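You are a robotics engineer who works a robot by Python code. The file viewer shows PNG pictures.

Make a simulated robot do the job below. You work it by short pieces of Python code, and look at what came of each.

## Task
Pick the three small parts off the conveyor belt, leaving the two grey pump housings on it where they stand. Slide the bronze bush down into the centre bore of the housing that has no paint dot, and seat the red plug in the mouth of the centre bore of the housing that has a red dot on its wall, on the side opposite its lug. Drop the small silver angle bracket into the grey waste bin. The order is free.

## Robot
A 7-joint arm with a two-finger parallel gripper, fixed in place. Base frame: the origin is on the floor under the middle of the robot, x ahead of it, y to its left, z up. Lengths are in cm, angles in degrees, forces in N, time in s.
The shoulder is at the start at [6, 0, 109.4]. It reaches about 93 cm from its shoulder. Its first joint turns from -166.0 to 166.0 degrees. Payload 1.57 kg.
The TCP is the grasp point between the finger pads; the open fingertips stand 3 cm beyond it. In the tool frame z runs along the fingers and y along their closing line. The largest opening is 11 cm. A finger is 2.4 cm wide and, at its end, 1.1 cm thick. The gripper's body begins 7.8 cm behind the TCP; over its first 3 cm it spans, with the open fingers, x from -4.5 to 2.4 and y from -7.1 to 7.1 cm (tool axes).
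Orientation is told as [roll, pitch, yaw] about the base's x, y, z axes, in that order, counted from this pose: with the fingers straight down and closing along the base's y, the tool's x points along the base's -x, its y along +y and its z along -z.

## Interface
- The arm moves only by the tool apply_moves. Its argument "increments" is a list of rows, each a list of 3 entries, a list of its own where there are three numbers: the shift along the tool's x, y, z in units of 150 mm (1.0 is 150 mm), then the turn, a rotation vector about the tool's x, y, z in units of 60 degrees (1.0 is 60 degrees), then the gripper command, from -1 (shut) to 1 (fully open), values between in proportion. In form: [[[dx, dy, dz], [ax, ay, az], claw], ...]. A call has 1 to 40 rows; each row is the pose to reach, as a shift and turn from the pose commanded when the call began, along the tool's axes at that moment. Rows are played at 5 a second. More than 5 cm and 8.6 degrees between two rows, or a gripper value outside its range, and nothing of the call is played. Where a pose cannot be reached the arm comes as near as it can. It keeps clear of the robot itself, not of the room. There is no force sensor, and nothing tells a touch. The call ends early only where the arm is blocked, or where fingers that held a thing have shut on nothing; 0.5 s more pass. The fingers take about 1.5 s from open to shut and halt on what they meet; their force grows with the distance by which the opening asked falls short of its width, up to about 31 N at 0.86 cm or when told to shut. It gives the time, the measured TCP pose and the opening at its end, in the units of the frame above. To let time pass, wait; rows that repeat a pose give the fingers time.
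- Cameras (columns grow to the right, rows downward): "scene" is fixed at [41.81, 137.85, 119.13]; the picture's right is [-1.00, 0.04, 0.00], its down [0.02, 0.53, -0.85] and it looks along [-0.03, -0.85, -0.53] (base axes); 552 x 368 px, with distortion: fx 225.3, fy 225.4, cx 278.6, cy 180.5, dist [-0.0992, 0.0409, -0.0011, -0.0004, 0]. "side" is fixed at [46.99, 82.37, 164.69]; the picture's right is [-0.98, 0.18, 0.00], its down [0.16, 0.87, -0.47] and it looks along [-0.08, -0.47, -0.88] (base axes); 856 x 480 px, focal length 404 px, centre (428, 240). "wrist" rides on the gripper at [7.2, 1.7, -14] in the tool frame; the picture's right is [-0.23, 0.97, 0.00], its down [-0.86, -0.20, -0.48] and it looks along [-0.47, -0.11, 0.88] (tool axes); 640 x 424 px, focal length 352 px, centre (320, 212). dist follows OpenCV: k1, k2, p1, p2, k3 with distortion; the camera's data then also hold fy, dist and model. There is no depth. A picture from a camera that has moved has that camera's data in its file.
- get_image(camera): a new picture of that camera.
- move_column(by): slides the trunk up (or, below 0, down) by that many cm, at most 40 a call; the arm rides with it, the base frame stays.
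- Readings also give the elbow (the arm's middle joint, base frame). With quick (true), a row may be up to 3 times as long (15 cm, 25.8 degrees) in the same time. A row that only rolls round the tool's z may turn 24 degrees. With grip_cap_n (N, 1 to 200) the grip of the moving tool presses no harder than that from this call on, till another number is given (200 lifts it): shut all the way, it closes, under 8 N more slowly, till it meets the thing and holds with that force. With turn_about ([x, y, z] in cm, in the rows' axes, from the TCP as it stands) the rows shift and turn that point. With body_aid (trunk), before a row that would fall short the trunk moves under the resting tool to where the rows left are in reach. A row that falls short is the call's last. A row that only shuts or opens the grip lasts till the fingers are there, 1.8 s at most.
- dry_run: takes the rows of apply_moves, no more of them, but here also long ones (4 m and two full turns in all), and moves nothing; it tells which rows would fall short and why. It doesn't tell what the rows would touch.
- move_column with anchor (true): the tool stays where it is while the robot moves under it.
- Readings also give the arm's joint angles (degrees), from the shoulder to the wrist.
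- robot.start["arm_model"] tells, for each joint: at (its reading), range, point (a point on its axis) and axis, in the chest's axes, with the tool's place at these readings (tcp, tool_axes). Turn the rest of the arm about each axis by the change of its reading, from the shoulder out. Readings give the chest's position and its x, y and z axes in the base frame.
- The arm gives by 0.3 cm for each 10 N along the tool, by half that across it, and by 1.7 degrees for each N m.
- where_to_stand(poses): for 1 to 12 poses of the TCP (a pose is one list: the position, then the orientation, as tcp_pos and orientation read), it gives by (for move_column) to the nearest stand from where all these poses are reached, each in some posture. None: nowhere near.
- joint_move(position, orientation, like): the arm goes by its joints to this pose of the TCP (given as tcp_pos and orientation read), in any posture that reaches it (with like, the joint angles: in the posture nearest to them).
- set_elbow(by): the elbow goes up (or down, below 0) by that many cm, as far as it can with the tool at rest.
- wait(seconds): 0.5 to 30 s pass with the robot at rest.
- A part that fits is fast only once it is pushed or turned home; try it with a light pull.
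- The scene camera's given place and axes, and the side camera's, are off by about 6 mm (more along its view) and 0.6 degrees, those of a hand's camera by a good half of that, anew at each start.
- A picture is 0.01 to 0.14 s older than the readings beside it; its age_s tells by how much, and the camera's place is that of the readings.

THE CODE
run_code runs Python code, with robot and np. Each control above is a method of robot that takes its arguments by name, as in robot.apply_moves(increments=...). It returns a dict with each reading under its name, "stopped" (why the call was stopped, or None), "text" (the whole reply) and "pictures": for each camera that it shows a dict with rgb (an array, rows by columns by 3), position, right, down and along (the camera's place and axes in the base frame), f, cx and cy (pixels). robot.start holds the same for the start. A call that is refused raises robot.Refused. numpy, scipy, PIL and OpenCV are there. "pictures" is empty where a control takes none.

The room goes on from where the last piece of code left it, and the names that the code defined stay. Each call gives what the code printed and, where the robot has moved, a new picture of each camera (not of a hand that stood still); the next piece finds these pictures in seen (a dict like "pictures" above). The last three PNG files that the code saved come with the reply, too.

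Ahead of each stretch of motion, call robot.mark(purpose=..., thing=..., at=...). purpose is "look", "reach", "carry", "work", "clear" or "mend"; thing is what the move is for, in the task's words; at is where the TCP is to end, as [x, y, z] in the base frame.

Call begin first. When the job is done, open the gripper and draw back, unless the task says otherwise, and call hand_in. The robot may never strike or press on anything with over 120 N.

Request:
begin()

```text
The code runs in /workdir/runs/start0.
time_s: 0.0
tcp_pos: [12.81, 52.81, 115.03]
orientation: [0.0, 0.1, 0.1]
opening: 11.02
joint angles: [-87.9, 28.7, -2.9, 64.1, 38.9, 90.0, 49.0]
elbow: [6.62, 17.78, 135.46]
trunk travel left (down, up): [-50.1, 8.9]
chest position: [-0.01, 0.01, 109.35]
chest axes: [[1.0, 0.0002, 0.0], [-0.0002, 1.0, -0.0002], [0.0, 0.0002, 1.0]]
at 0 s; pictures: scene, wrist, side
```

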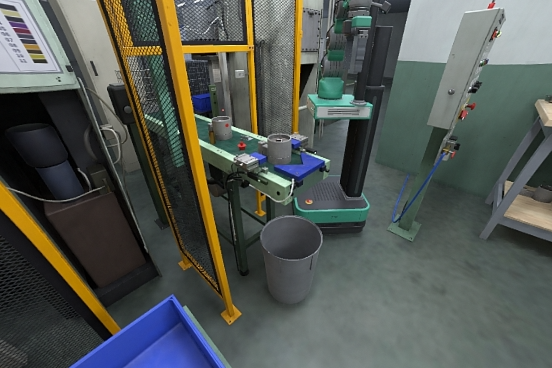

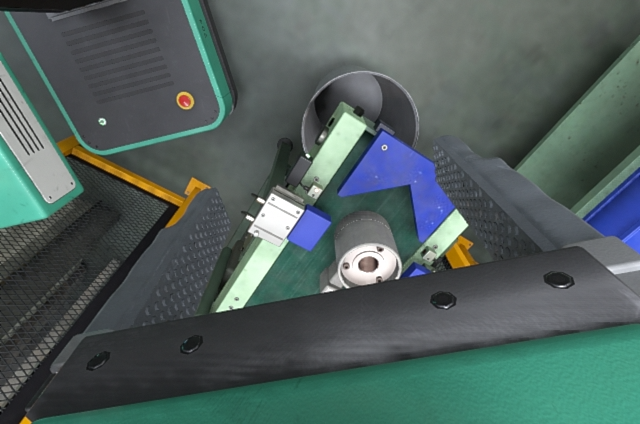

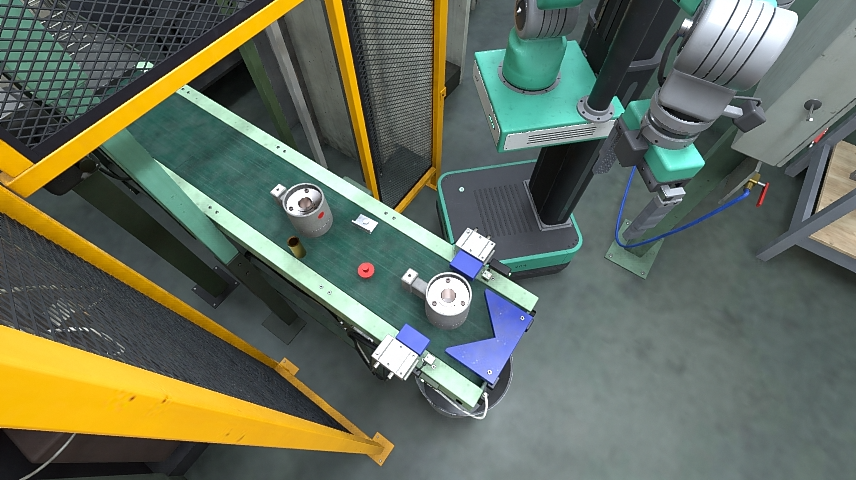

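```python
from PIL import Image
import cv2, json
s=robot.start
print(s.keys())
print({k:v for k,v in s.items() if k not in('pictures',)})
for c,p in s['pictures'].items():
    print(c,{k:v for k,v in p.items() if k!='rgb'},p['rgb'].shape)
def crop(p,x0,y0,x1,y1,k,name):
    im=Image.fromarray(np.asarray(p['rgb'],dtype=np.uint8)).crop((x0,y0,x1,y1)).resize((int((x1-x0)*k),int((y1-y0)*k)),Image.BICUBIC); im.save(name)
P=s['pictures']
crop(P['side'],250,160,400,300,7,'a.png')
crop(P['side'],380,230,560,420,5,'b.png')
crop(P['scene'],180,90,350,310,5,'c.png')
```

```text
dict_keys(['stopped', 'text', 'time_s', 'tcp_pos', 'orientation', 'opening', 'joint angles', 'elbow', 'trunk travel left (down, up)', 'chest position', 'chest axes', 'pictures', 'arm_model'])
{'stopped': None, 'text': 'time_s: 0.0\ntcp_pos: [12.81, 52.81, 115.03]\norientation: [0.0, 0.1, 0.1]\nopening: 11.02\njoint angles: [-87.9, 28.7, -2.9, 64.1, 38.9, 90.0, 49.0]\nelbow: [6.62, 17.78, 135.46]\ntrunk travel left (down, up): [-50.1, 8.9]\nchest position: [-0.01, 0.01, 109.35]\nchest axes: [[1.0, 0.0002, 0.0], [-0.0002, 1.0, -0.0002], [0.0, 0.0002, 1.0]]', 'time_s': 0.0, 'tcp_pos': [12.81, 52.81, 115.03], 'orientation': [0.0, 0.1, 0.1], 'opening': 11.02, 'joint angles': [-87.9, 28.7, -2.9, 64.1, 38.9, 90.0, 49.0], 'elbow': [6.62, 17.78, 135.46], 'trunk travel left (down, up)': [-50.1, 8.9], 'chest position': [-0.01, 0.01, 109.35], 'chest axes': [[1.0, 0.0002, 0.0], [-0.0002, 1.0, -0.0002], [0.0, 0.0002, 1.0]], 'arm_model': {'at': [-87.91, 28.75, -2.87, 64.13, 38.9, 89.99, 49.01], 'range': [[-164.0, 164.0], [-84.0, 118.0], [-26.0, 95.0], [2.0, 147.0], [-84.0, 84.0], [-115.0, 115.0], [-172.0, 172.0]], 'point': [[6.0, -0.02, -16.4], [6.0, -0.02, 0.01], [6.28, 7.49, 13.72], [6.65, 17.65, 26.18], [7.72, 46.92, 29.89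], [12.78, 52.75, 29.89], [12.78, 52.75, 22.89]], 'axis': [[0.0, 0.0002, -1.0], [-0.9993, 0.0364, 0.0], [-0.9993, 0.0364, 0.0], [-0.9993, 0.0364, 0.0], [0.0, 0.0001, -1.0], [-0.7548, 0.6559, 0.0001], [0.0, 0.0001, -1.0]], 'slides': [False, False, False, False, False, False, False], 'tcp': [12.78, 52.76, 5.59], 'tool_axes': [[-1.0, -0.0001, 0.0], [-0.0001, 1.0, 0.0001], [0.0, 0.0001, -1.0]]}}
scene {'position': array([ 41.81, 137.85, 119.13]), 'right': array([-0.9994,  0.0357,  0.    ]), 'down': array([ 0.0187,  0.5251, -0.8508]), 'along': array([-0.0303, -0.8503, -0.5255]), 'f': 225.3, 'cx': 278.6, 'cy': 180.5, 'fy': 225.4, 'dist': array([-0.0992,  0.0409, -0.0011, -0.0004,  0.    ]), 'model': 'radial', 'age_s': 0.119} (368, 552, 3)
wrist {'position': array([  5.72,  54.49, 128.96]), 'right': array([2.284e-01, 9.736e-01, 3.000e-04]), 'down': array([ 0.8552, -0.2007,  0.4778]), 'along': array([ 0.4653, -0.1089, -0.8784]), 'f': 352.5, 'cx': 320.0, 'cy': 212.0, 'age_s': 0.13} (424, 640, 3)
side {'position': array([ 46.99,  82.37, 164.69]), 'right': array([-0.984 ,  0.1783,  0.    ]), 'down': array([ 0.157 ,  0.8664, -0.4741]), 'along': array([-0.0845, -0.4665, -0.8805]), 'f': 404.4, 'cx': 428.0, 'cy': 240.0, 'age_s': 0.111} (480, 856, 3)
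at 0 s; pictures: a.png, b.png, c.png
```

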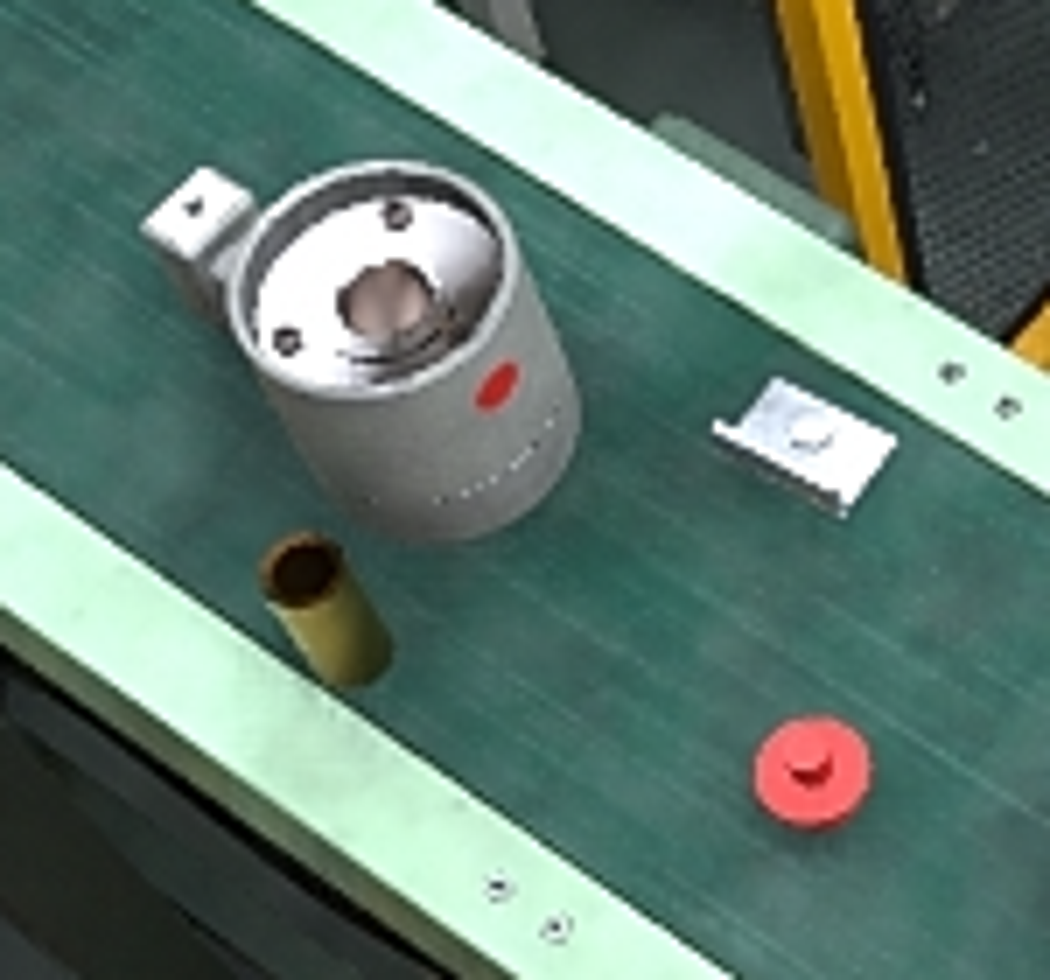

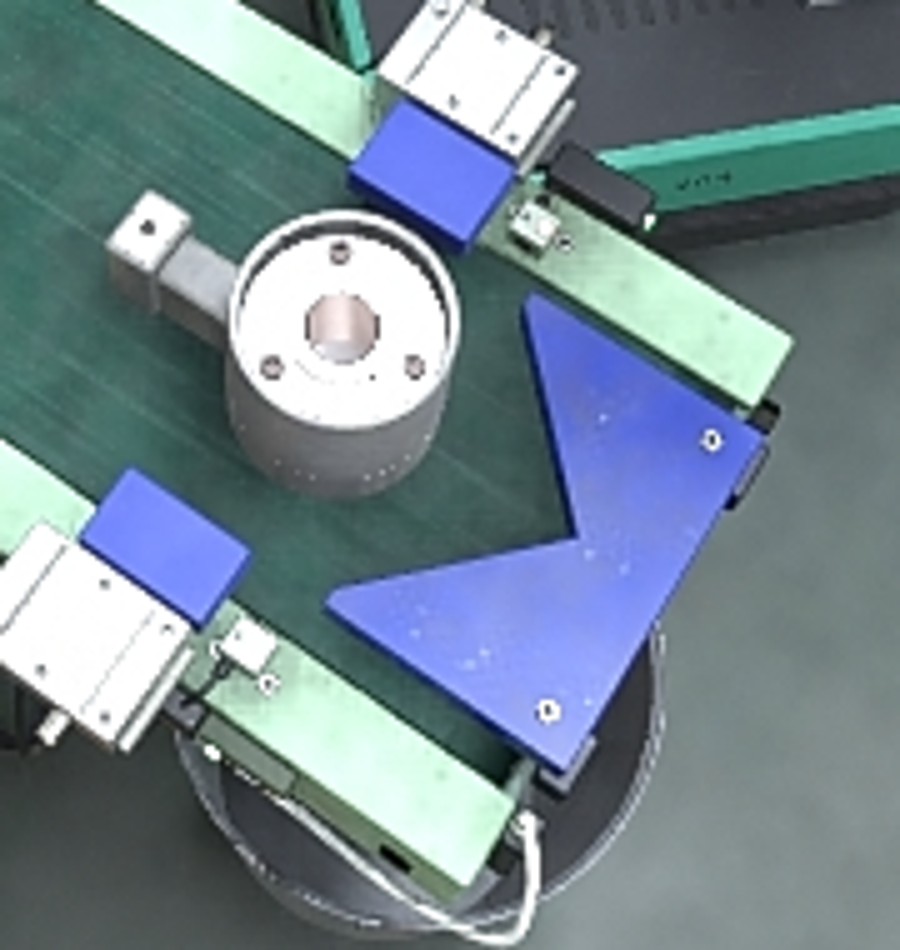

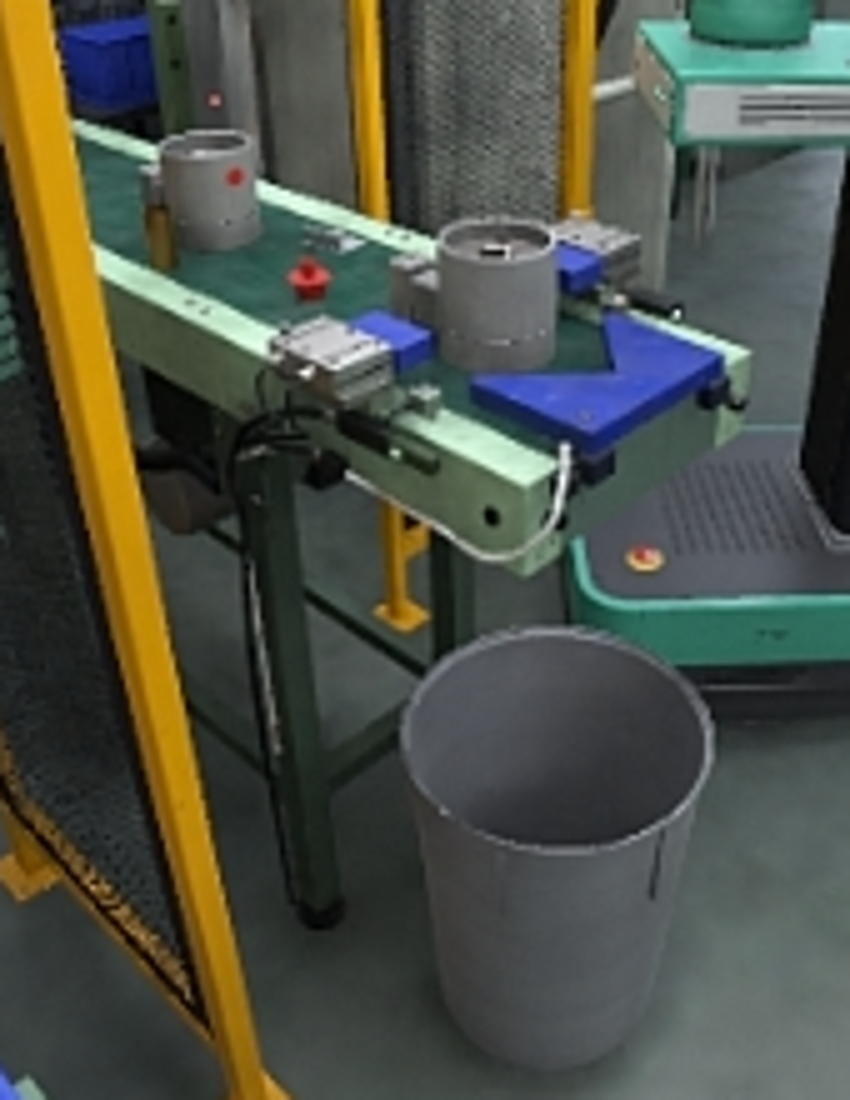

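```python
from scipy.spatial.transform import Rotation as Rot
from scipy.optimize import least_squares
np.set_printoptions(precision=2,suppress=True,linewidth=160)
def ray(p,u,v):
    if 'dist' in p and p.get('dist') is not None:
        K=np.array([[p['f'],0,p['cx']],[0,p.get('fy',p['f']),p['cy']],[0,0,1]])
        x,y=cv2.undistortPoints(np.array([[[u,v]]],float),K,np.array(p['dist'],float))[0,0]
    else: x,y=(u-p['cx'])/p['f'],(v-p['cy'])/p['f']
    d=x*np.array(p['right'])+y*np.array(p['down'])+np.array(p['along'])
    return np.array(p['position'],float),d/np.linalg.norm(d)
def proj(p,X):
    X=np.atleast_2d(X)-p['position']
    c=np.stack([X@p['right'],X@p['down'],X@p['along']],1)
    x,y=c[:,0]/c[:,2],c[:,1]/c[:,2]
    if p.get('dist') is not None:
        k1,k2,p1,p2,k3=p['dist'];r2=x*x+y*y;q=1+k1*r2+k2*r2**2+k3*r2**3
        x,y=x*q+2*p1*x*y+p2*(r2+2*x*x),y*q+p1*(r2+2*y*y)+2*p2*x*y
    return np.stack([p['f']*x+p['cx'],p.get('fy',p['f'])*y+p['cy']],1)
def tri(*obs):
    A=np.zeros((3,3));b=np.zeros(3);R=[]
    for p,u,v in obs:
        o,d=ray(p,u,v);M=np.eye(3)-np.outer(d,d);A+=M;b+=M@o;R.append((o,M))
    X=np.linalg.solve(A,b)
    return X,[round(float(np.linalg.norm(M@(X-o))),2) for o,M in R]
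def onz(p,u,v,z):
    o,d=ray(p,u,v);return o+d*(z-o[2])/d[2]
S,C,W=P['side'],P['scene'],P['wrist']
a=lambda x,y:(S,250+x/7,160+y/7)
b=lambda x,y:(S,380+x/5,230+y/5)
c=lambda x,y:(C,180+x/5,90+y/5)
print('H dot top',tri(a(372,280),c(207,145)))
print('H plain top',tri(b(344,319),c(497,240)))
print('dot',tri(a(497,386),c(235,177)))
print('plug knob',tri(a(810,758),c(309,261)))
print('bush top',tri(a(302,570),c(158,208)))
print('bush bottom',tri(a(352,652),c(165,265)))
print('bracket',tri(a(810,435),c(335,238)))
print('V tip',tri(b(328,598),c(472,380)),tri(b(576,538),c(615,368),(W,411,184)),tri(b(532,294),c(607,312),(W,339,193)))
print('screw',tri(b(547,710),c(586,414)),tri(b(710,440),(W,384,148)))
print('bore plain',tri(b(342,327),(W,368,264)))
crop(W,280,50,480,310,4,'a.png')
```

```text
H dot top (array([66.32, 25.53, 86.63]), [0.25, 0.25])
H plain top (array([38.06, 54.26, 87.09]), [0.46, 0.46])
dot (array([63.06, 28.91, 84.34]), [0.38, 0.38])
plug knob (array([54.55, 42.66, 80.87]), [0.4, 0.4])
bush top (array([69.86, 34.04, 83.09]), [0.28, 0.28])
bush bottom (array([69.91, 34.18, 77.32]), [0.35, 0.35])
bracket (array([53.56, 28.53, 77.65]), [0.48, 0.48])
V tip (array([40.29, 63.52, 79.63]), [0.44, 0.44]) (array([29.69, 63.  , 80.32]), [0.51, 0.34, 0.26]) (array([28.84, 52.06, 79.97]), [0.6, 0.45, 0.24])
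screw (array([32.46, 69.56, 80.01]), [0.4, 0.4]) (array([22.89, 59.94, 81.33]), [0.35, 0.35])
bore plain (array([37.82, 54.37, 87.15]), [0.21, 0.21])
at 0 s; pictures: a.png
```

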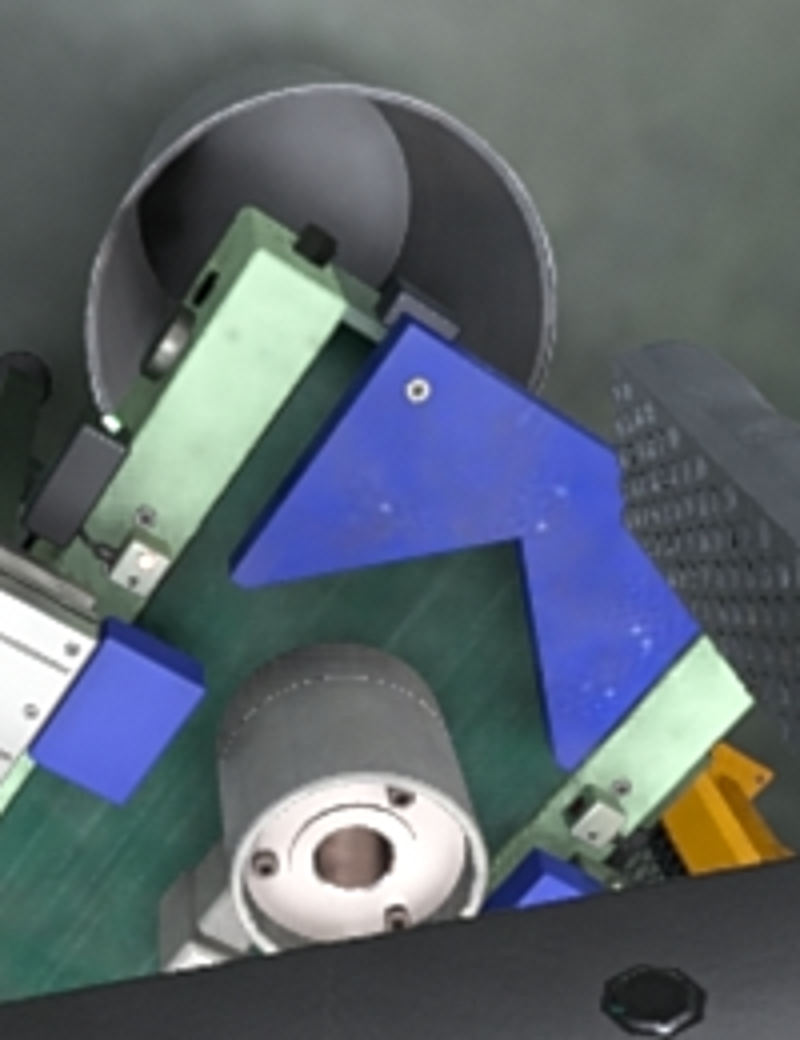

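```python
w=lambda x,y:(W,280+x/4,50+y/4)
def fitcirc(obs,x0):
    def r(q): return [np.linalg.norm(onz(p,u,v,q[2])[:2]-q[:2])-q[3] for p,u,v in obs]
    f=least_squares(r,x0);return f.x,np.abs(f.fun).max()
ob=[c(*t) for t in [(402,735),(430,680),(500,638),(560,629),(640,650),(700,705),(712,755),(690,808),(620,845),(550,852),(480,835),(425,795)]]+[b(*t) for t in [(178,735),(210,820),(290,895),(380,925),(560,868),(630,790),(662,700),(655,625)]]+[w(*t) for t in [(90,330),(110,240),(200,122),(320,88),(450,125),(530,220),(552,310),(540,385),(100,410)]]
print('bin',fitcirc(ob,[30,60,35,14]))
print('conv corner',tri(b(462,890),c(527,487)),tri(b(793,340),c(750,352),w(258,252)))
print('blue corners',tri(b(565,770),c(590,438)),tri(b(765,432),c(724,352),w(410,318)))
print('post near foot',onz(S,381,449,0),onz(C,231,314,0))
print('post2 foot',onz(S,288,367,0),onz(C,185,264,0))
print('post far foot',onz(C,260,213,0), onz(S,430,180,0))
crop(S,0,0,480,480,2.2,'a.png');crop(C,90,0,400,330,3.3,'b.png')
for t in [(160,163),(380,338),(180,92),(450,262)]: print(t,onz(S,*t,78))
```

```text
bin (array([32.61, 58.89, 38.28, 14.93]), np.float64(0.8107920089713865))
conv corner (array([37.02, 75.36, 77.8 ]), [0.3, 0.3]) (array([17.41, 55.45, 77.85]), [0.7, 0.38, 0.51])
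blue corners (array([32.31, 71.86, 79.44]), [0.49, 0.49]) (array([20.59, 60.  , 80.07]), [0.64, 0.48, 0.22])
post near foot [63.23 76.6   0.  ] [64.54 77.05  0.  ]
post2 foot [95.86 41.39  0.  ] [98.43 44.67 -0.  ]
post far foot [51.94 -4.93  0.  ] [ 24.09 -38.41   0.  ]
(160, 163) [105.98   0.13  78.  ]
(380, 338) [53.12 58.18 78.  ]
(180, 92) [103.58 -27.12  78.  ]
(450, 262) [34.6  43.18 78.  ]
at 0 s; pictures: a.png, b.png
```

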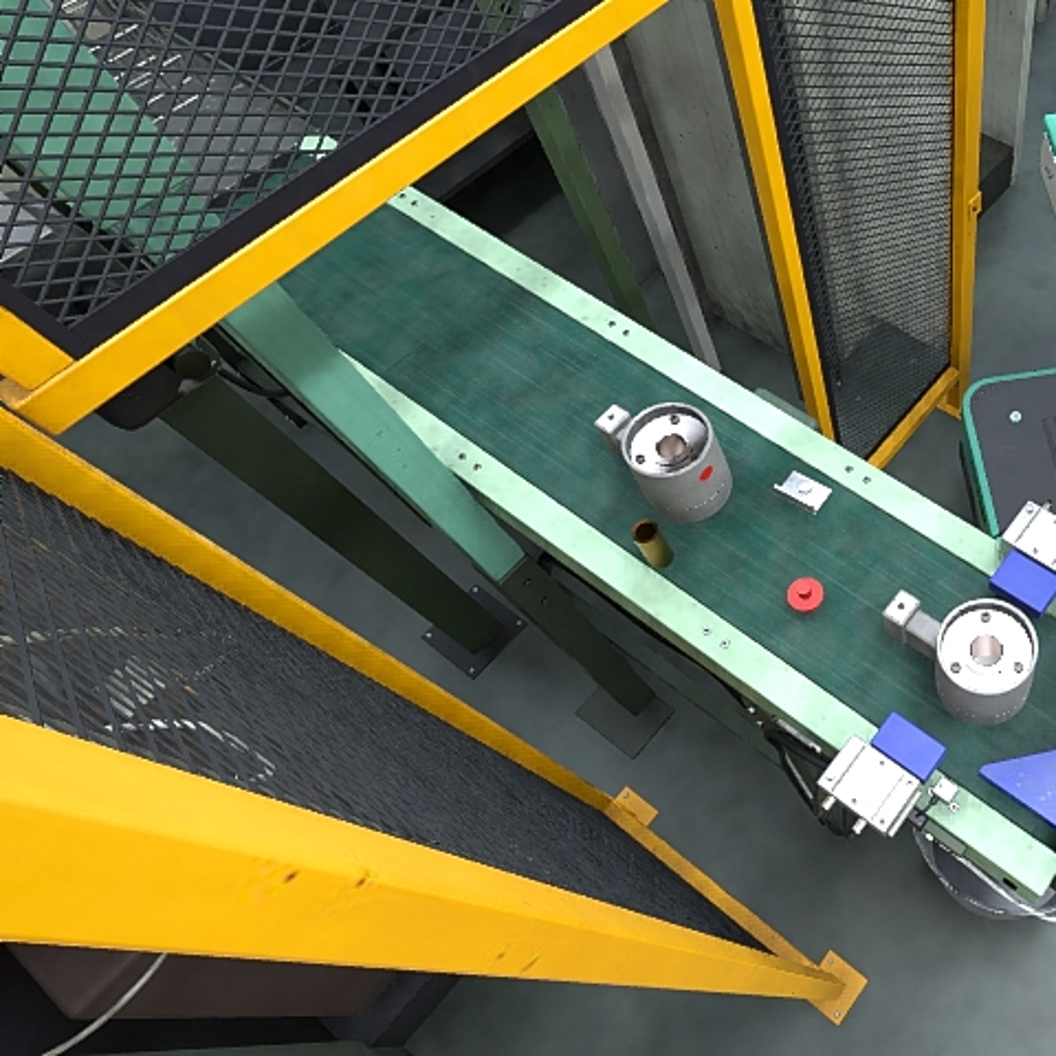

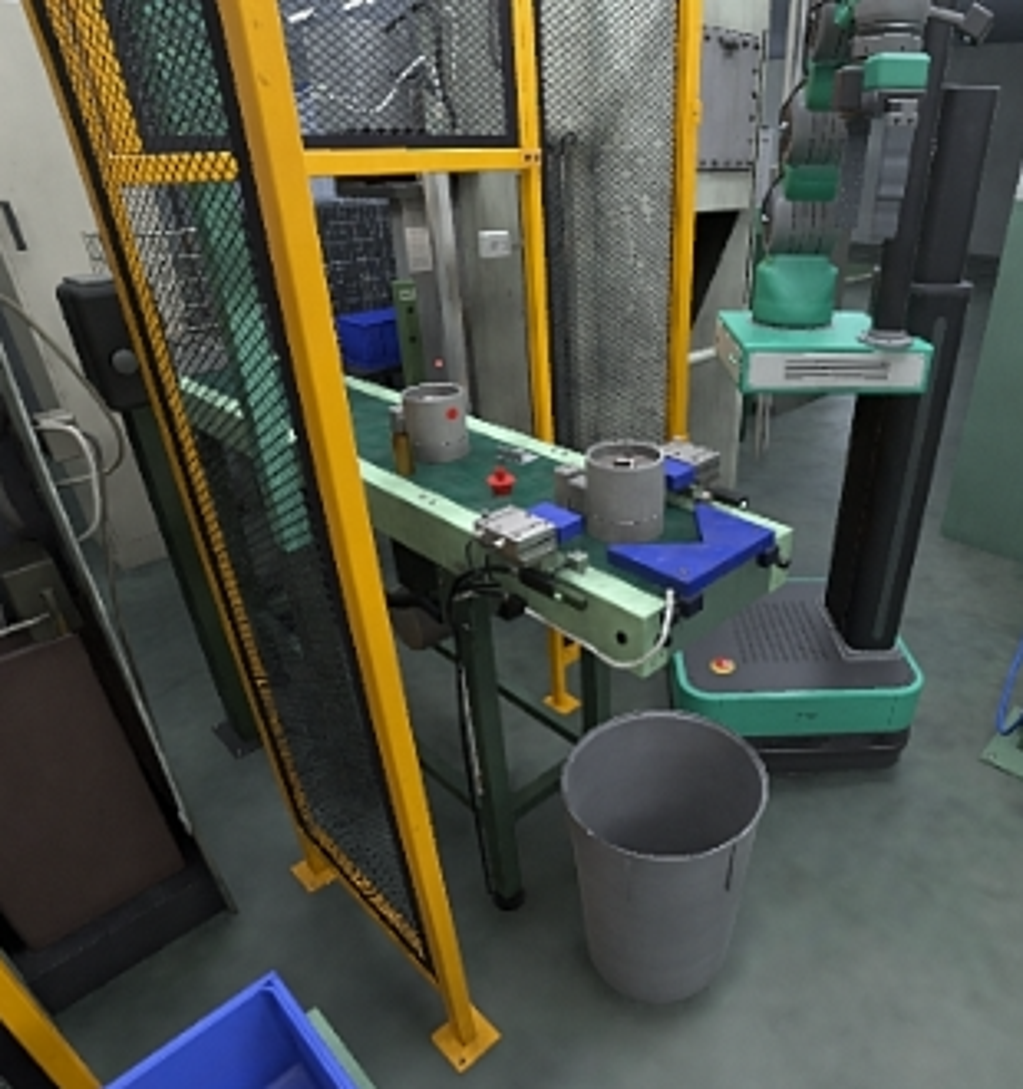

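```python
def plane(p,u1,v1,u2,v2):
    o,d1=ray(p,u1,v1);_,d2=ray(p,u2,v2);n=np.cross(d1,d2);return o,n/np.linalg.norm(n)
def hit(p,u,v,pl):
    o,d=ray(p,u,v);return o+d*((pl[0]-o)@pl[1])/(d@pl[1])
pl=plane(S,55/2.2,432/2.2,667/2.2,0)
for t in [(120,183),(310,175),(520,168)]: print('bar lower front edge',hit(C,90+t[0]/3.3,t[1]/3.3,pl))
crop(S,560,0,820,260,4,'a.png');crop(C,290,0,410,130,8,'b.png');crop(C,215,125,345,235,8,'c.png')
AM=s['arm_model']
def fk(q,chest=np.array([0,0,109.35])):
    R=np.eye(3);t=np.zeros(3);pts=[];axs=[]
    for i in range(7):
        p0=np.array(AM['point'][i]);ax=np.array(AM['axis'][i]);ax/=np.linalg.norm(ax)
        pts.append(R@p0+t+chest);axs.append(R@ax)
        Ri=Rot.from_rotvec(ax*np.radians(q[i]-AM['at'][i])).as_matrix()
        t=t+R@(p0-Ri@p0);R=R@Ri
    return R@np.array(AM['tcp'])+t+chest,R@np.array(AM['tool_axes']).T,np.array(pts),np.array(axs)
T=fk(AM['at']);print(T[2]);print(proj(S,T[2]),proj(C,T[2]))
print(fk([0]*7))
print(robot.where_to_stand(poses=[[69.9,34.1,84,0,0,45],[66.3,25.5,90,0,0,45],[53.5,28.5,80.3,0,0,45],[38,54.3,98,0,0,45],[54.5,42.6,82,0,0,45]])['text'])
```

```text
bar lower front edge [ 97.58  39.61 116.81]
bar lower front edge [ 80.62  22.64 116.69]
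bar lower front edge [ 54.01  -4.03 116.49]
[[  6.    -0.02  92.95]
 [  6.    -0.02 109.36]
 [  6.28   7.49 123.07]
 [  6.65  17.65 135.53]
 [  7.72  46.92 139.24]
 [ 12.78  52.75 139.24]
 [ 12.78  52.75 132.24]]
[[526.7   71.39]
 [542.44   9.78]
 [571.97 -37.81]
 [620.08 -91.44]
 [737.26   2.58]
 [721.41  43.91]
 [681.47 100.24]] [[330.3   95.31]
 [333.33  65.48]
 [339.37  37.47]
 [348.21   4.65]
 [374.99 -24.9 ]
 [366.44 -30.94]
 [361.96  -0.92]]
(array([  6.01,  -0.04, 201.95]), array([[ 1., -0.,  0.],
       [ 0.,  1., -0.],
       [-0.,  0.,  1.]]), array([[  6.  ,  -0.02,  92.95],
       [  6.  ,  -0.02, 109.36],
       [  6.  ,  -0.03, 124.99],
       [  9.71,  -0.04, 140.64],
       [  6.  ,  -0.05, 169.93],
       [  6.  ,  -0.04, 177.65],
       [  6.  ,  -0.04, 184.65]]), array([[ 0.,  0., -1.],
       [-0.,  1.,  0.],
       [-0.,  1.,  0.],
       [-0.,  1.,  0.],
       [ 1.,  0.,  0.],
       [-0.,  1.,  0.],
       [ 0., -0.,  1.]]))
by: None
at 0 s; pictures: scene, wrist, side, a.png, b.png, c.png
```

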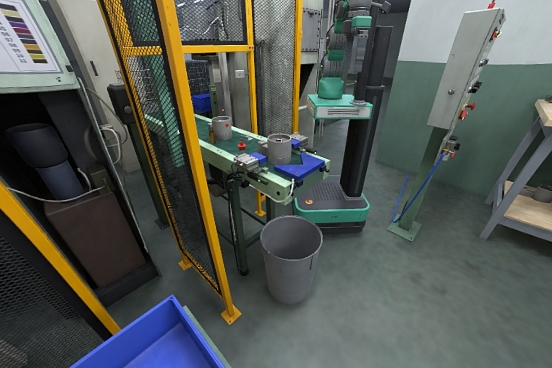

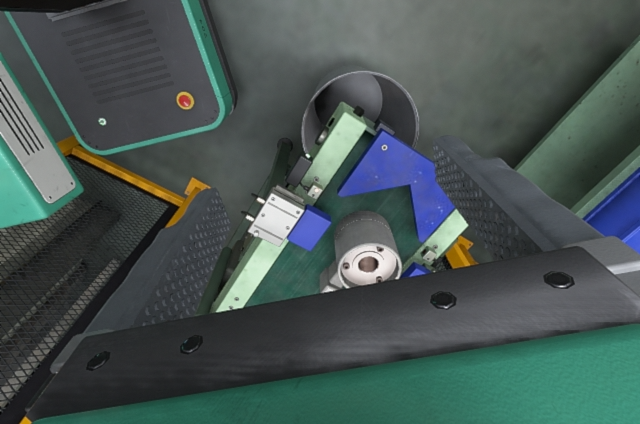

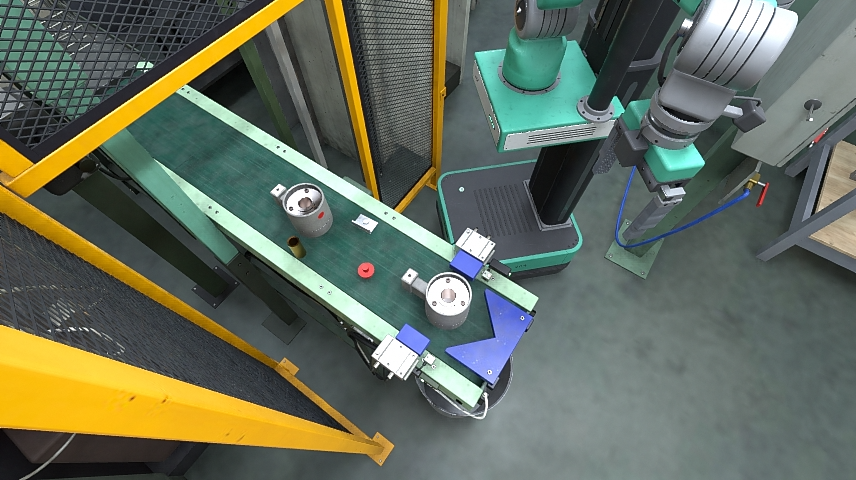

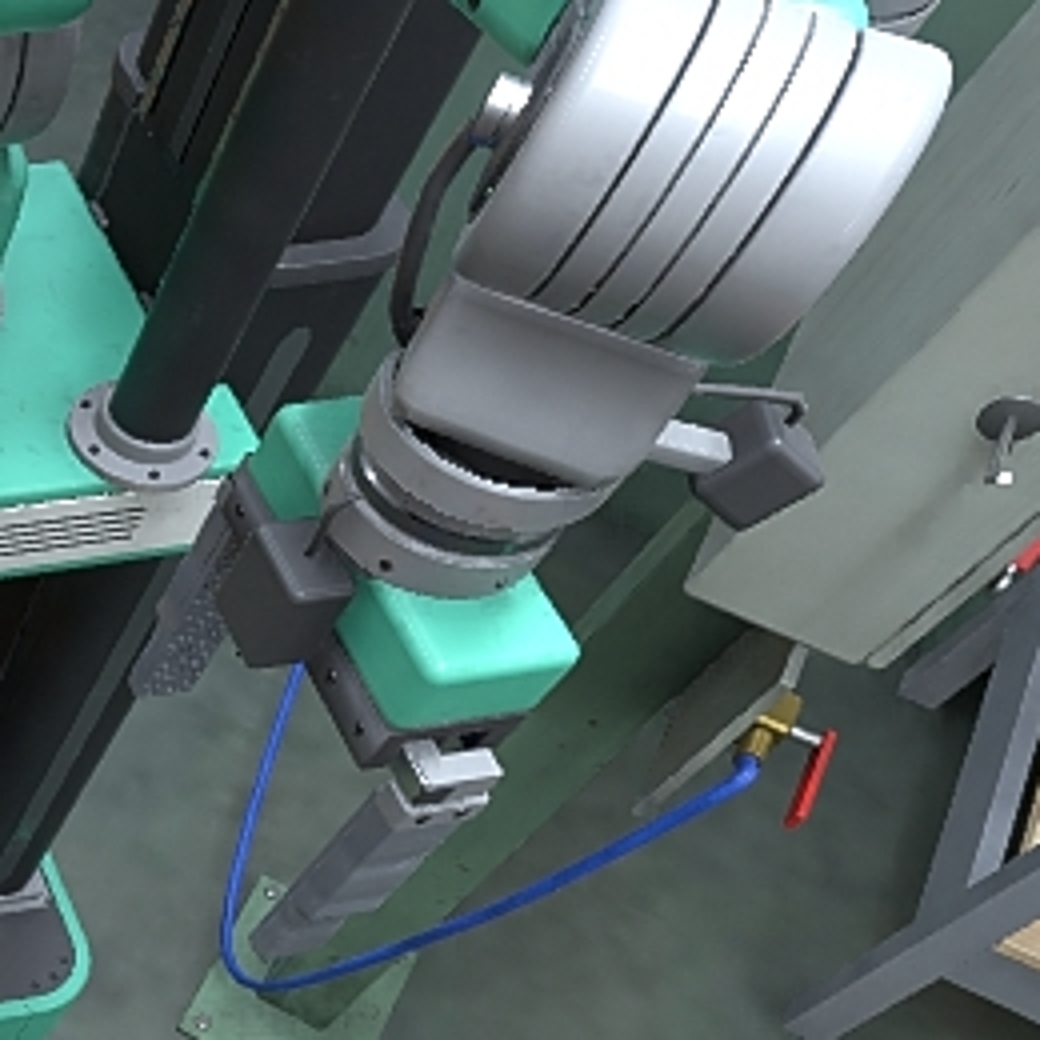

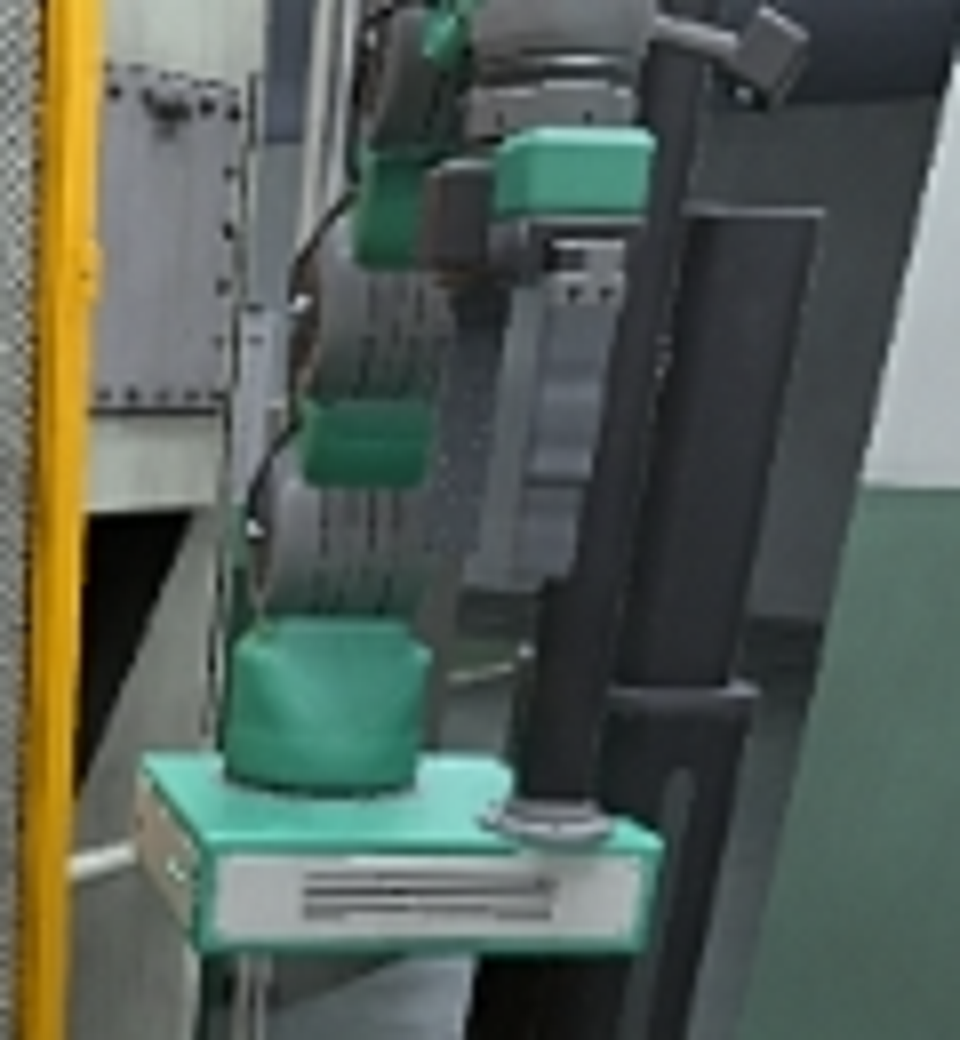

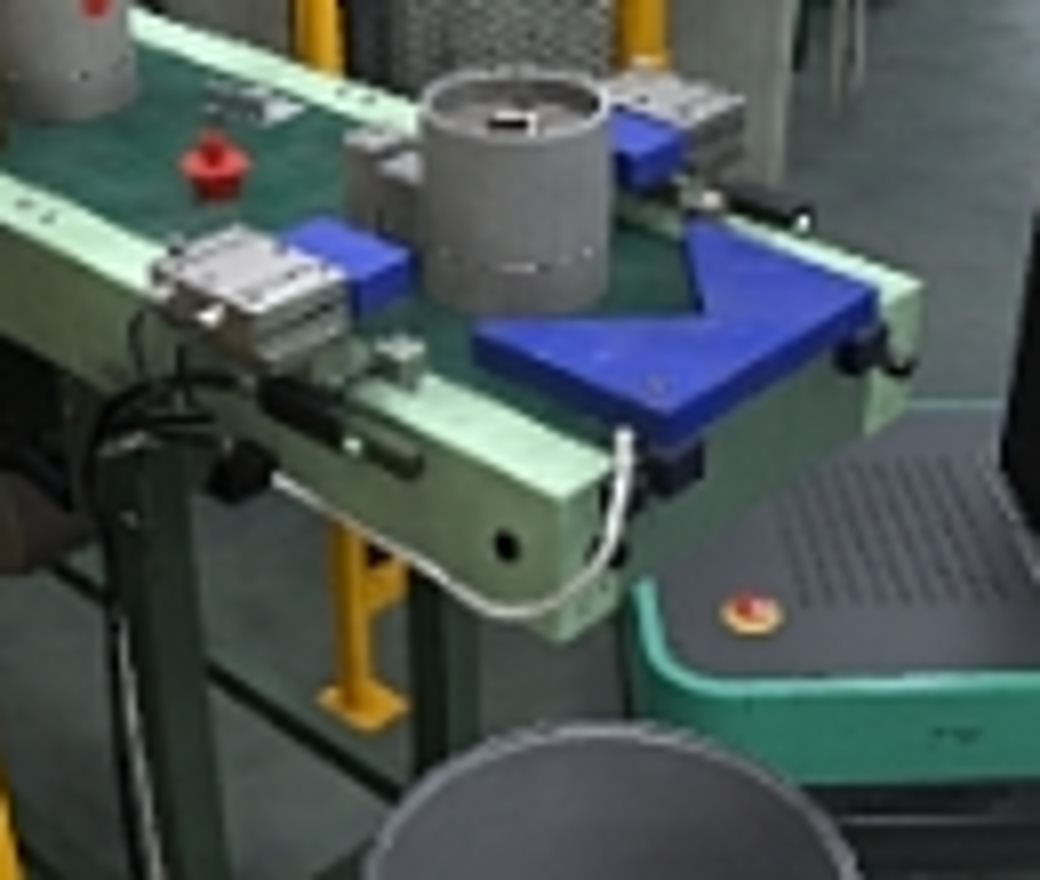

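```python
from scipy.interpolate import PchipInterpolator, CubicSpline
from scipy.spatial.transform import Slerp
R0=np.diag([-1.,1,-1])
def RM(o): return Rot.from_euler('xyz',o,degrees=True).as_matrix()@R0
def EU(R): return Rot.from_matrix(R@R0.T).as_euler('xyz',degrees=True)
cmd=dict(p=np.array(s['tcp_pos']),R=RM(s['orientation']),g=11.0)
def rows_of(poses):
    return [[(cmd['R'].T@(p-cmd['p'])/15).tolist(),(np.degrees(Rot.from_matrix(cmd['R'].T@R).as_rotvec())/60).tolist(),float(np.clip(g/5.5-1,-1,1))] for p,R,g in poses]
def path(wps,step=3.5,ang=6.0,n=None):
    # wps: (pos, orientation, opening); smooth curve through them, eased at both ends
    ps=[cmd['p']]+[np.array(x[0],float) for x in wps];Rs=[cmd['R']]+[RM(x[1]) for x in wps];gs=[cmd['g']]+[x[2] for x in wps]
    L=[0]
    for i in range(1,len(ps)):
        L.append(L[-1]+max(np.linalg.norm(ps[i]-ps[i-1])/step,np.degrees(Rot.from_matrix(Rs[i-1].T@Rs[i]).magnitude())/ang,1e-3))
    L=np.array(L)
    if n is None: n=int(np.ceil(L[-1]))+2
    v=np.minimum(1,np.minimum(np.arange(1,n+1),np.arange(n,0,-1))/3.);t=np.minimum(np.cumsum(v)/v.sum()*L[-1],L[-1])
    f=PchipInterpolator(L,np.array(ps));sl=Slerp(L,Rot.from_matrix(np.array(Rs)))
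    return [(f(x),sl(x).as_matrix(),float(np.interp(x,L,gs))) for x in t]
LOG=[]
def play(poses,**kw):
    r=robot.apply_moves(increments=rows_of(poses),**kw)
    cmd.update(p=np.array(poses[-1][0]),R=poses[-1][1],g=poses[-1][2])
    print(r['text']);print('stopped',r['stopped'],'| cmd',cmd['p'],EU(cmd['R']),'rows',len(poses))
    LOG.append(r);return r
def dry(poses): print(robot.dry_run(increments=rows_of(poses))['text'])
V={'start':dict(w=W,s=S,c=C,p=np.array(s['tcp_pos']),R=RM(s['orientation']),g=s['opening'])}
def snap(name,r):
    g=lambda cam:robot.get_image(camera=cam)['pictures'][cam]
    V[name]=dict(w=g('wrist'),s=g('side'),c=g('scene'),p=np.array(r['tcp_pos']),R=RM(r['orientation']),g=r['opening'])
    return V[name]
OB=[0,-18,58]
pp=path([([44,42,104],[0,-9,32],8),([69.3,33.2,93],OB,5),([69.5,33.5,84],OB,5)])
print(len(pp));dry(pp)
print(robot.where_to_stand(poses=[[69.5,33.5,84]+OB,[69.5,33.5,97]+OB,[38,54,90]+OB,[66.3,25.5,91,0,0,30],[53.5,28.5,80.3,0,0,45],[54.5,42.6,82,0,0,45]])['text'])
```

```text
23
every row is in reach
by: None
at 0 s; pictures: scene, wrist, side
```

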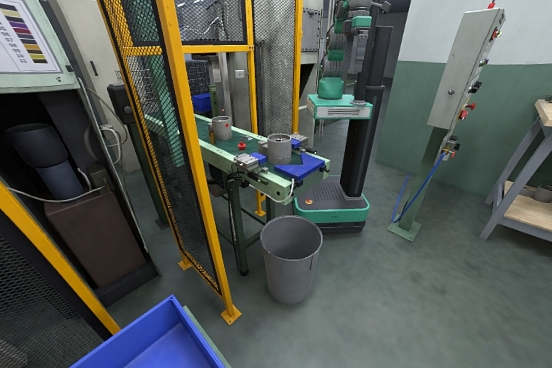

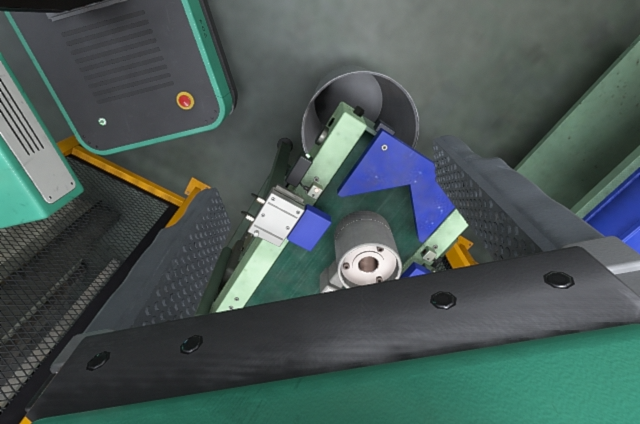

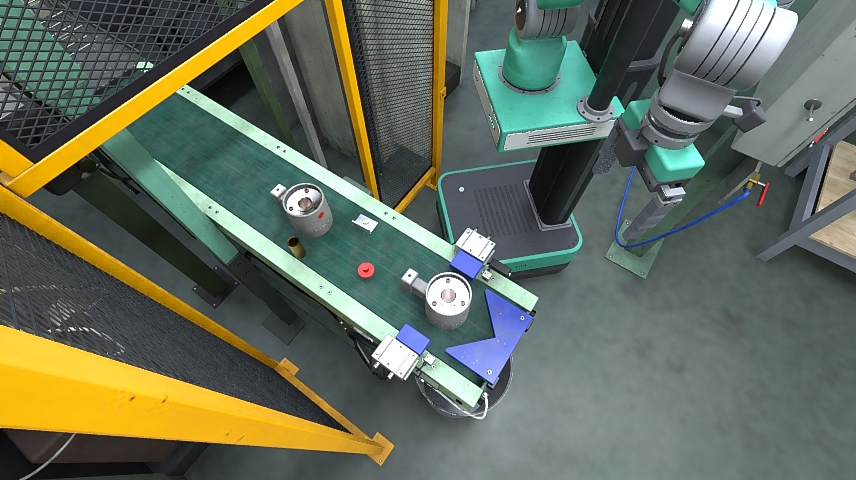

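```python
for q in [[69.5,33.5,84]+OB,[69.5,33.5,97]+OB,[38,54,90]+OB,[66.3,25.5,91,0,0,30],[66.3,25.5,95,0,0,30],[66.0,25.4,91,0,-8,25],[53.5,28.5,80.3,0,0,45],[54.5,42.6,82,0,0,45],[54.3,42.4,82,0,-8,40]]:
    print(q,robot.where_to_stand(poses=[q])['text'],end=' | ');dry(path([(q[:3],q[3:],5)]))
def cam_at(p,o):
    R=RM(o);Rs=V['start']['R'];M=R@Rs.T
    return dict(position=np.array(p)+M@(W['position']-V['start']['p']),right=M@W['right'],down=M@W['down'],along=M@W['along'],f=W['f'],cx=320,cy=212)
objs=np.array([[38,54.3,87],[66.3,25.5,87],[69.9,34.1,83],[69.9,34.1,77],[54.5,42.6,80],[53.5,28.5,77.5]])
for p,o in [([44,42,104],[0,-9,32]),([50,40,101],[0,-11,38]),([54,38.5,99],[0,-12,42]),([68,32,92],OB),([69.3,33.2,93],OB)]:
    print(p,proj(cam_at(p,o),objs).round().tolist())
```

```text
[69.5, 33.5, 84, 0, -18, 58] by: None | every row is in reach
[69.5, 33.5, 97, 0, -18, 58] by: None | every row is in reach
[38, 54, 90, 0, -18, 58] by: 0.0 | every row is in reach
[66.3, 25.5, 91, 0, 0, 30] by: None | every row is in reach
[66.3, 25.5, 95, 0, 0, 30] by: None | every row is in reach
[66.0, 25.4, 91, 0, -8, 25] by: 0.0 | every row is in reach
[53.5, 28.5, 80.3, 0, 0, 45] by: 0.0 | would fall short: row 9, 10, 11, 12, 13, 14, 15, 16, 17, 18, 19 (row 9: joint 4, 5 at its end (1 is at the shoulder); short by 3.1 cm and 2.0 degrees; another posture of the arm reaches the last pose; with body_aid the robot looks for a place from which the rows are in reach)
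[54.5, 42.6, 82, 0, 0, 45] by: 0.0 | would fall short: row 10, 11, 12, 13, 14, 15 (row 10: joint 4, 5 at its end (1 is at the shoulder); short by 1.2 cm and 1.0 degrees; another posture of the arm reaches the last pose; with body_aid the robot looks for a place from which the rows are in reach)
[54.3, 42.4, 82, 0, -8, 40] by: 0.0 | every row is in reach
[44, 42, 104] [[479.0, 61.0], [103.0, 235.0], [190.0, 249.0], [201.0, 220.0], [288.0, 154.0], [168.0, 101.0]]
[50, 40, 101] [[574.0, 16.0], [88.0, 191.0], [189.0, 219.0], [200.0, 187.0], [315.0, 116.0], [179.0, 37.0]]
[54, 38.5, 99] [[663.0, -9.0], [87.0, 159.0], [196.0, 199.0], [208.0, 166.0], [347.0, 93.0], [201.0, -11.0]]
[68, 32, 92] [[1067.0, 20.0], [231.0, 28.0], [312.0, 142.0], [308.0, 98.0], [563.0, 45.0], [461.0, -201.0]]
[69.3, 33.2, 93] [[1093.0, -28.0], [228.0, -27.0], [312.0, 111.0], [308.0, 71.0], [569.0, 10.0], [466.0, -257.0]]
at 0 s; pictures: scene, wrist, side
```

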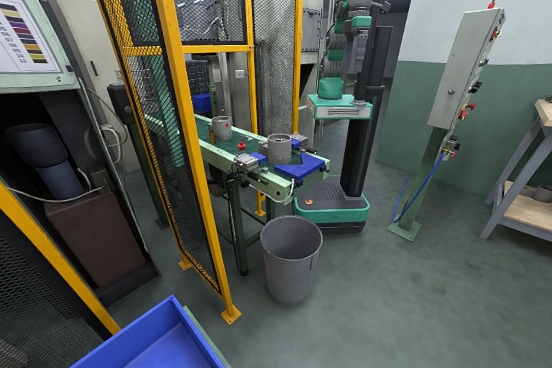

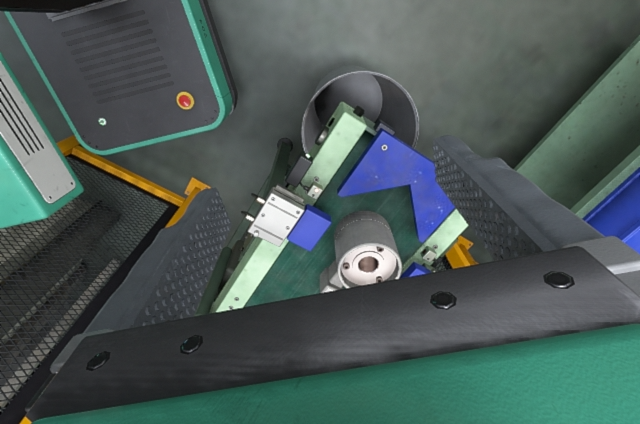

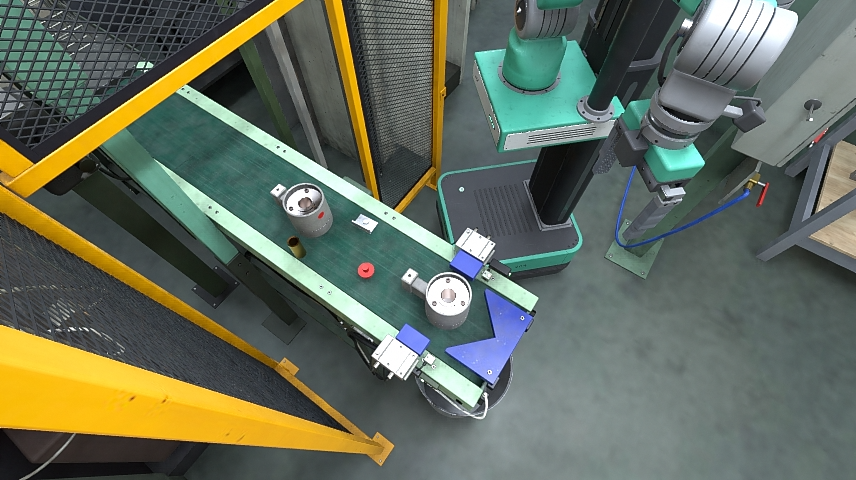

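```python
robot.mark(purpose='reach',thing='bronze bush',at=[69.5,33.5,84])
pp=path([([46.5,41,102.5],[0,-10,35],4.8)])
dry(pp)
r=play(pp);print(r['pictures'].keys())
v=snap('v1',r)
crop(v['w'],0,0,640,330,2,'a.png')
```

```text
every row is in reach
time_s: 3.6
tcp_pos: [46.56, 40.99, 102.75]
orientation: [0.1, -10.0, 35.1]
opening: 4.68
joint angles: [-47.9, 2.6, 81.8, 5.7, 12.5, 79.9, 0.4]
elbow: [17.06, 12.29, 122.95]
joints allow a turn about the tool's z of: [170.0, -170.0]
trunk travel left (down, up): [-50.1, 8.9]
chest position: [-0.01, -0.0, 109.56]
chest axes: [[1.0, 0.0, 0.0002], [0.0, 1.0, 0.0002], [-0.0002, -0.0002, 1.0]]
stopped None | cmd [ 46.5  41.  102.5] [  0. -10.  35.] rows 13
dict_keys([])
at 4 s; pictures: scene, wrist, side, a.png
```

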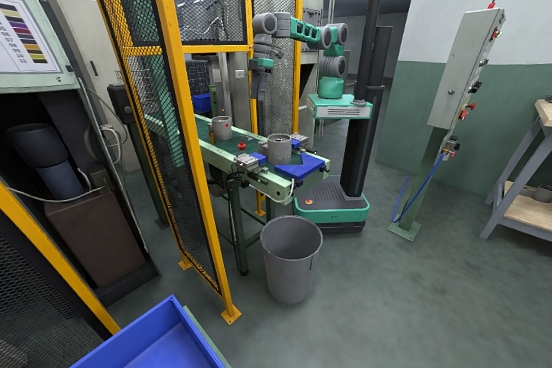

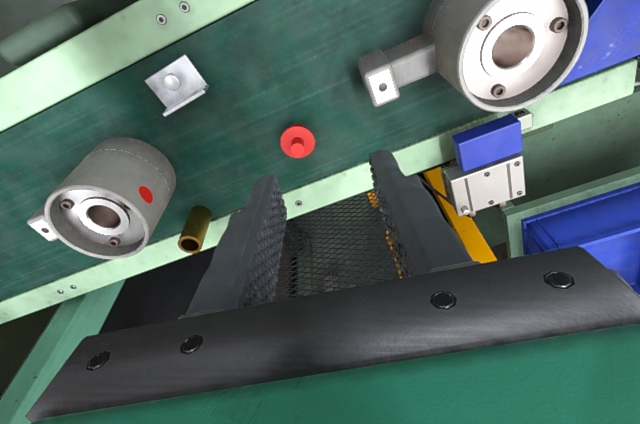

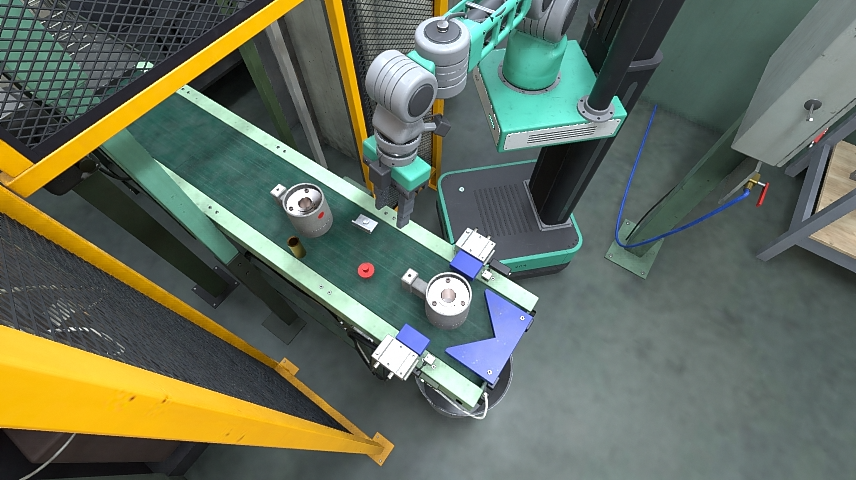

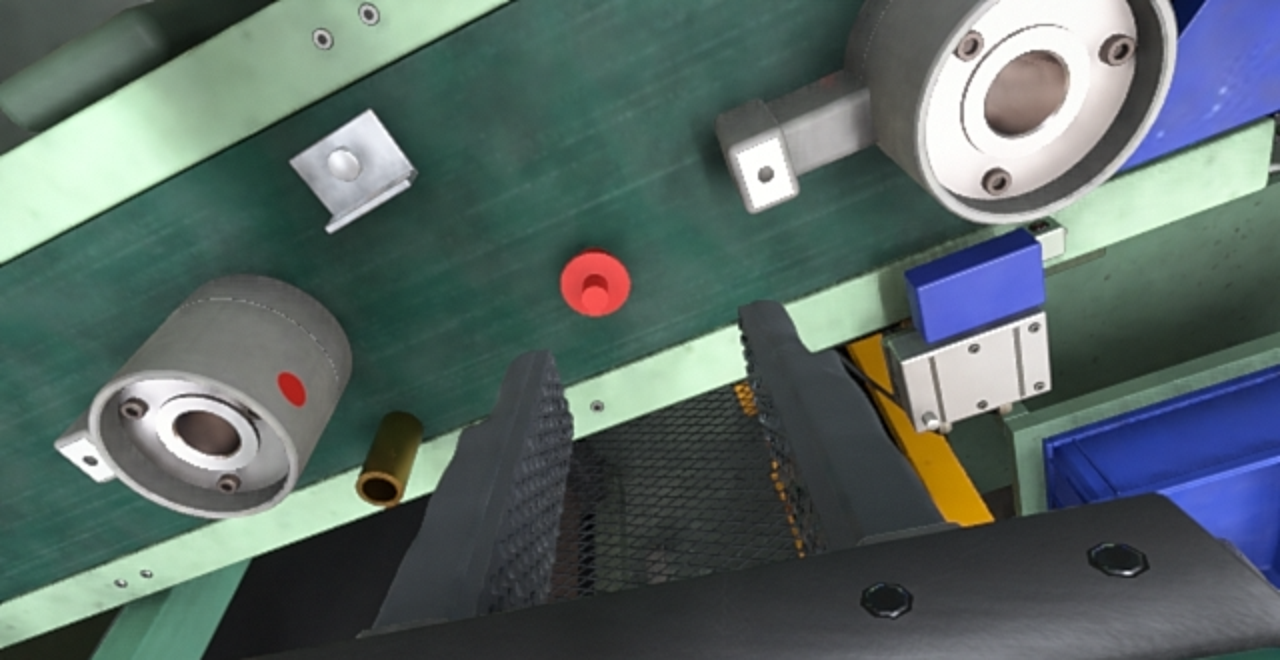

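```python
w1=V['v1']['w']
print({k:v for k,v in w1.items() if k!='rgb'})
crop(w1,20,130,230,300,5,'a.png');crop(w1,350,0,600,230,4,'b.png');crop(w1,130,0,330,215,5,'c.png')
print(tri((w1,190,244),a(302,570)),tri((w1,190,244),a(302,570),c(158,208)))
print(tri((w1,513.5,46.5),b(342,327)),tri((w1,513.5,46.5),(W,368.2,264.3)))
```

```text
{'position': array([ 37.8 ,  36.79, 115.25]), 'right': array([-0.38,  0.93,  0.04]), 'down': array([0.74, 0.27, 0.62]), 'along': array([ 0.56,  0.26, -0.78]), 'f': 352.5, 'cx': 320.0, 'cy': 212.0, 'age_s': 0.131}
(array([69.27, 34.73, 84.68]), [0.21, 0.21]) (array([69.87, 34.49, 83.64]), [0.48, 0.48, 0.37])
(array([37.9 , 54.36, 86.6 ]), [0.22, 0.22]) (array([38.14, 54.17, 86.92]), [0.04, 0.04])
at 4 s; pictures: a.png, b.png, c.png
```

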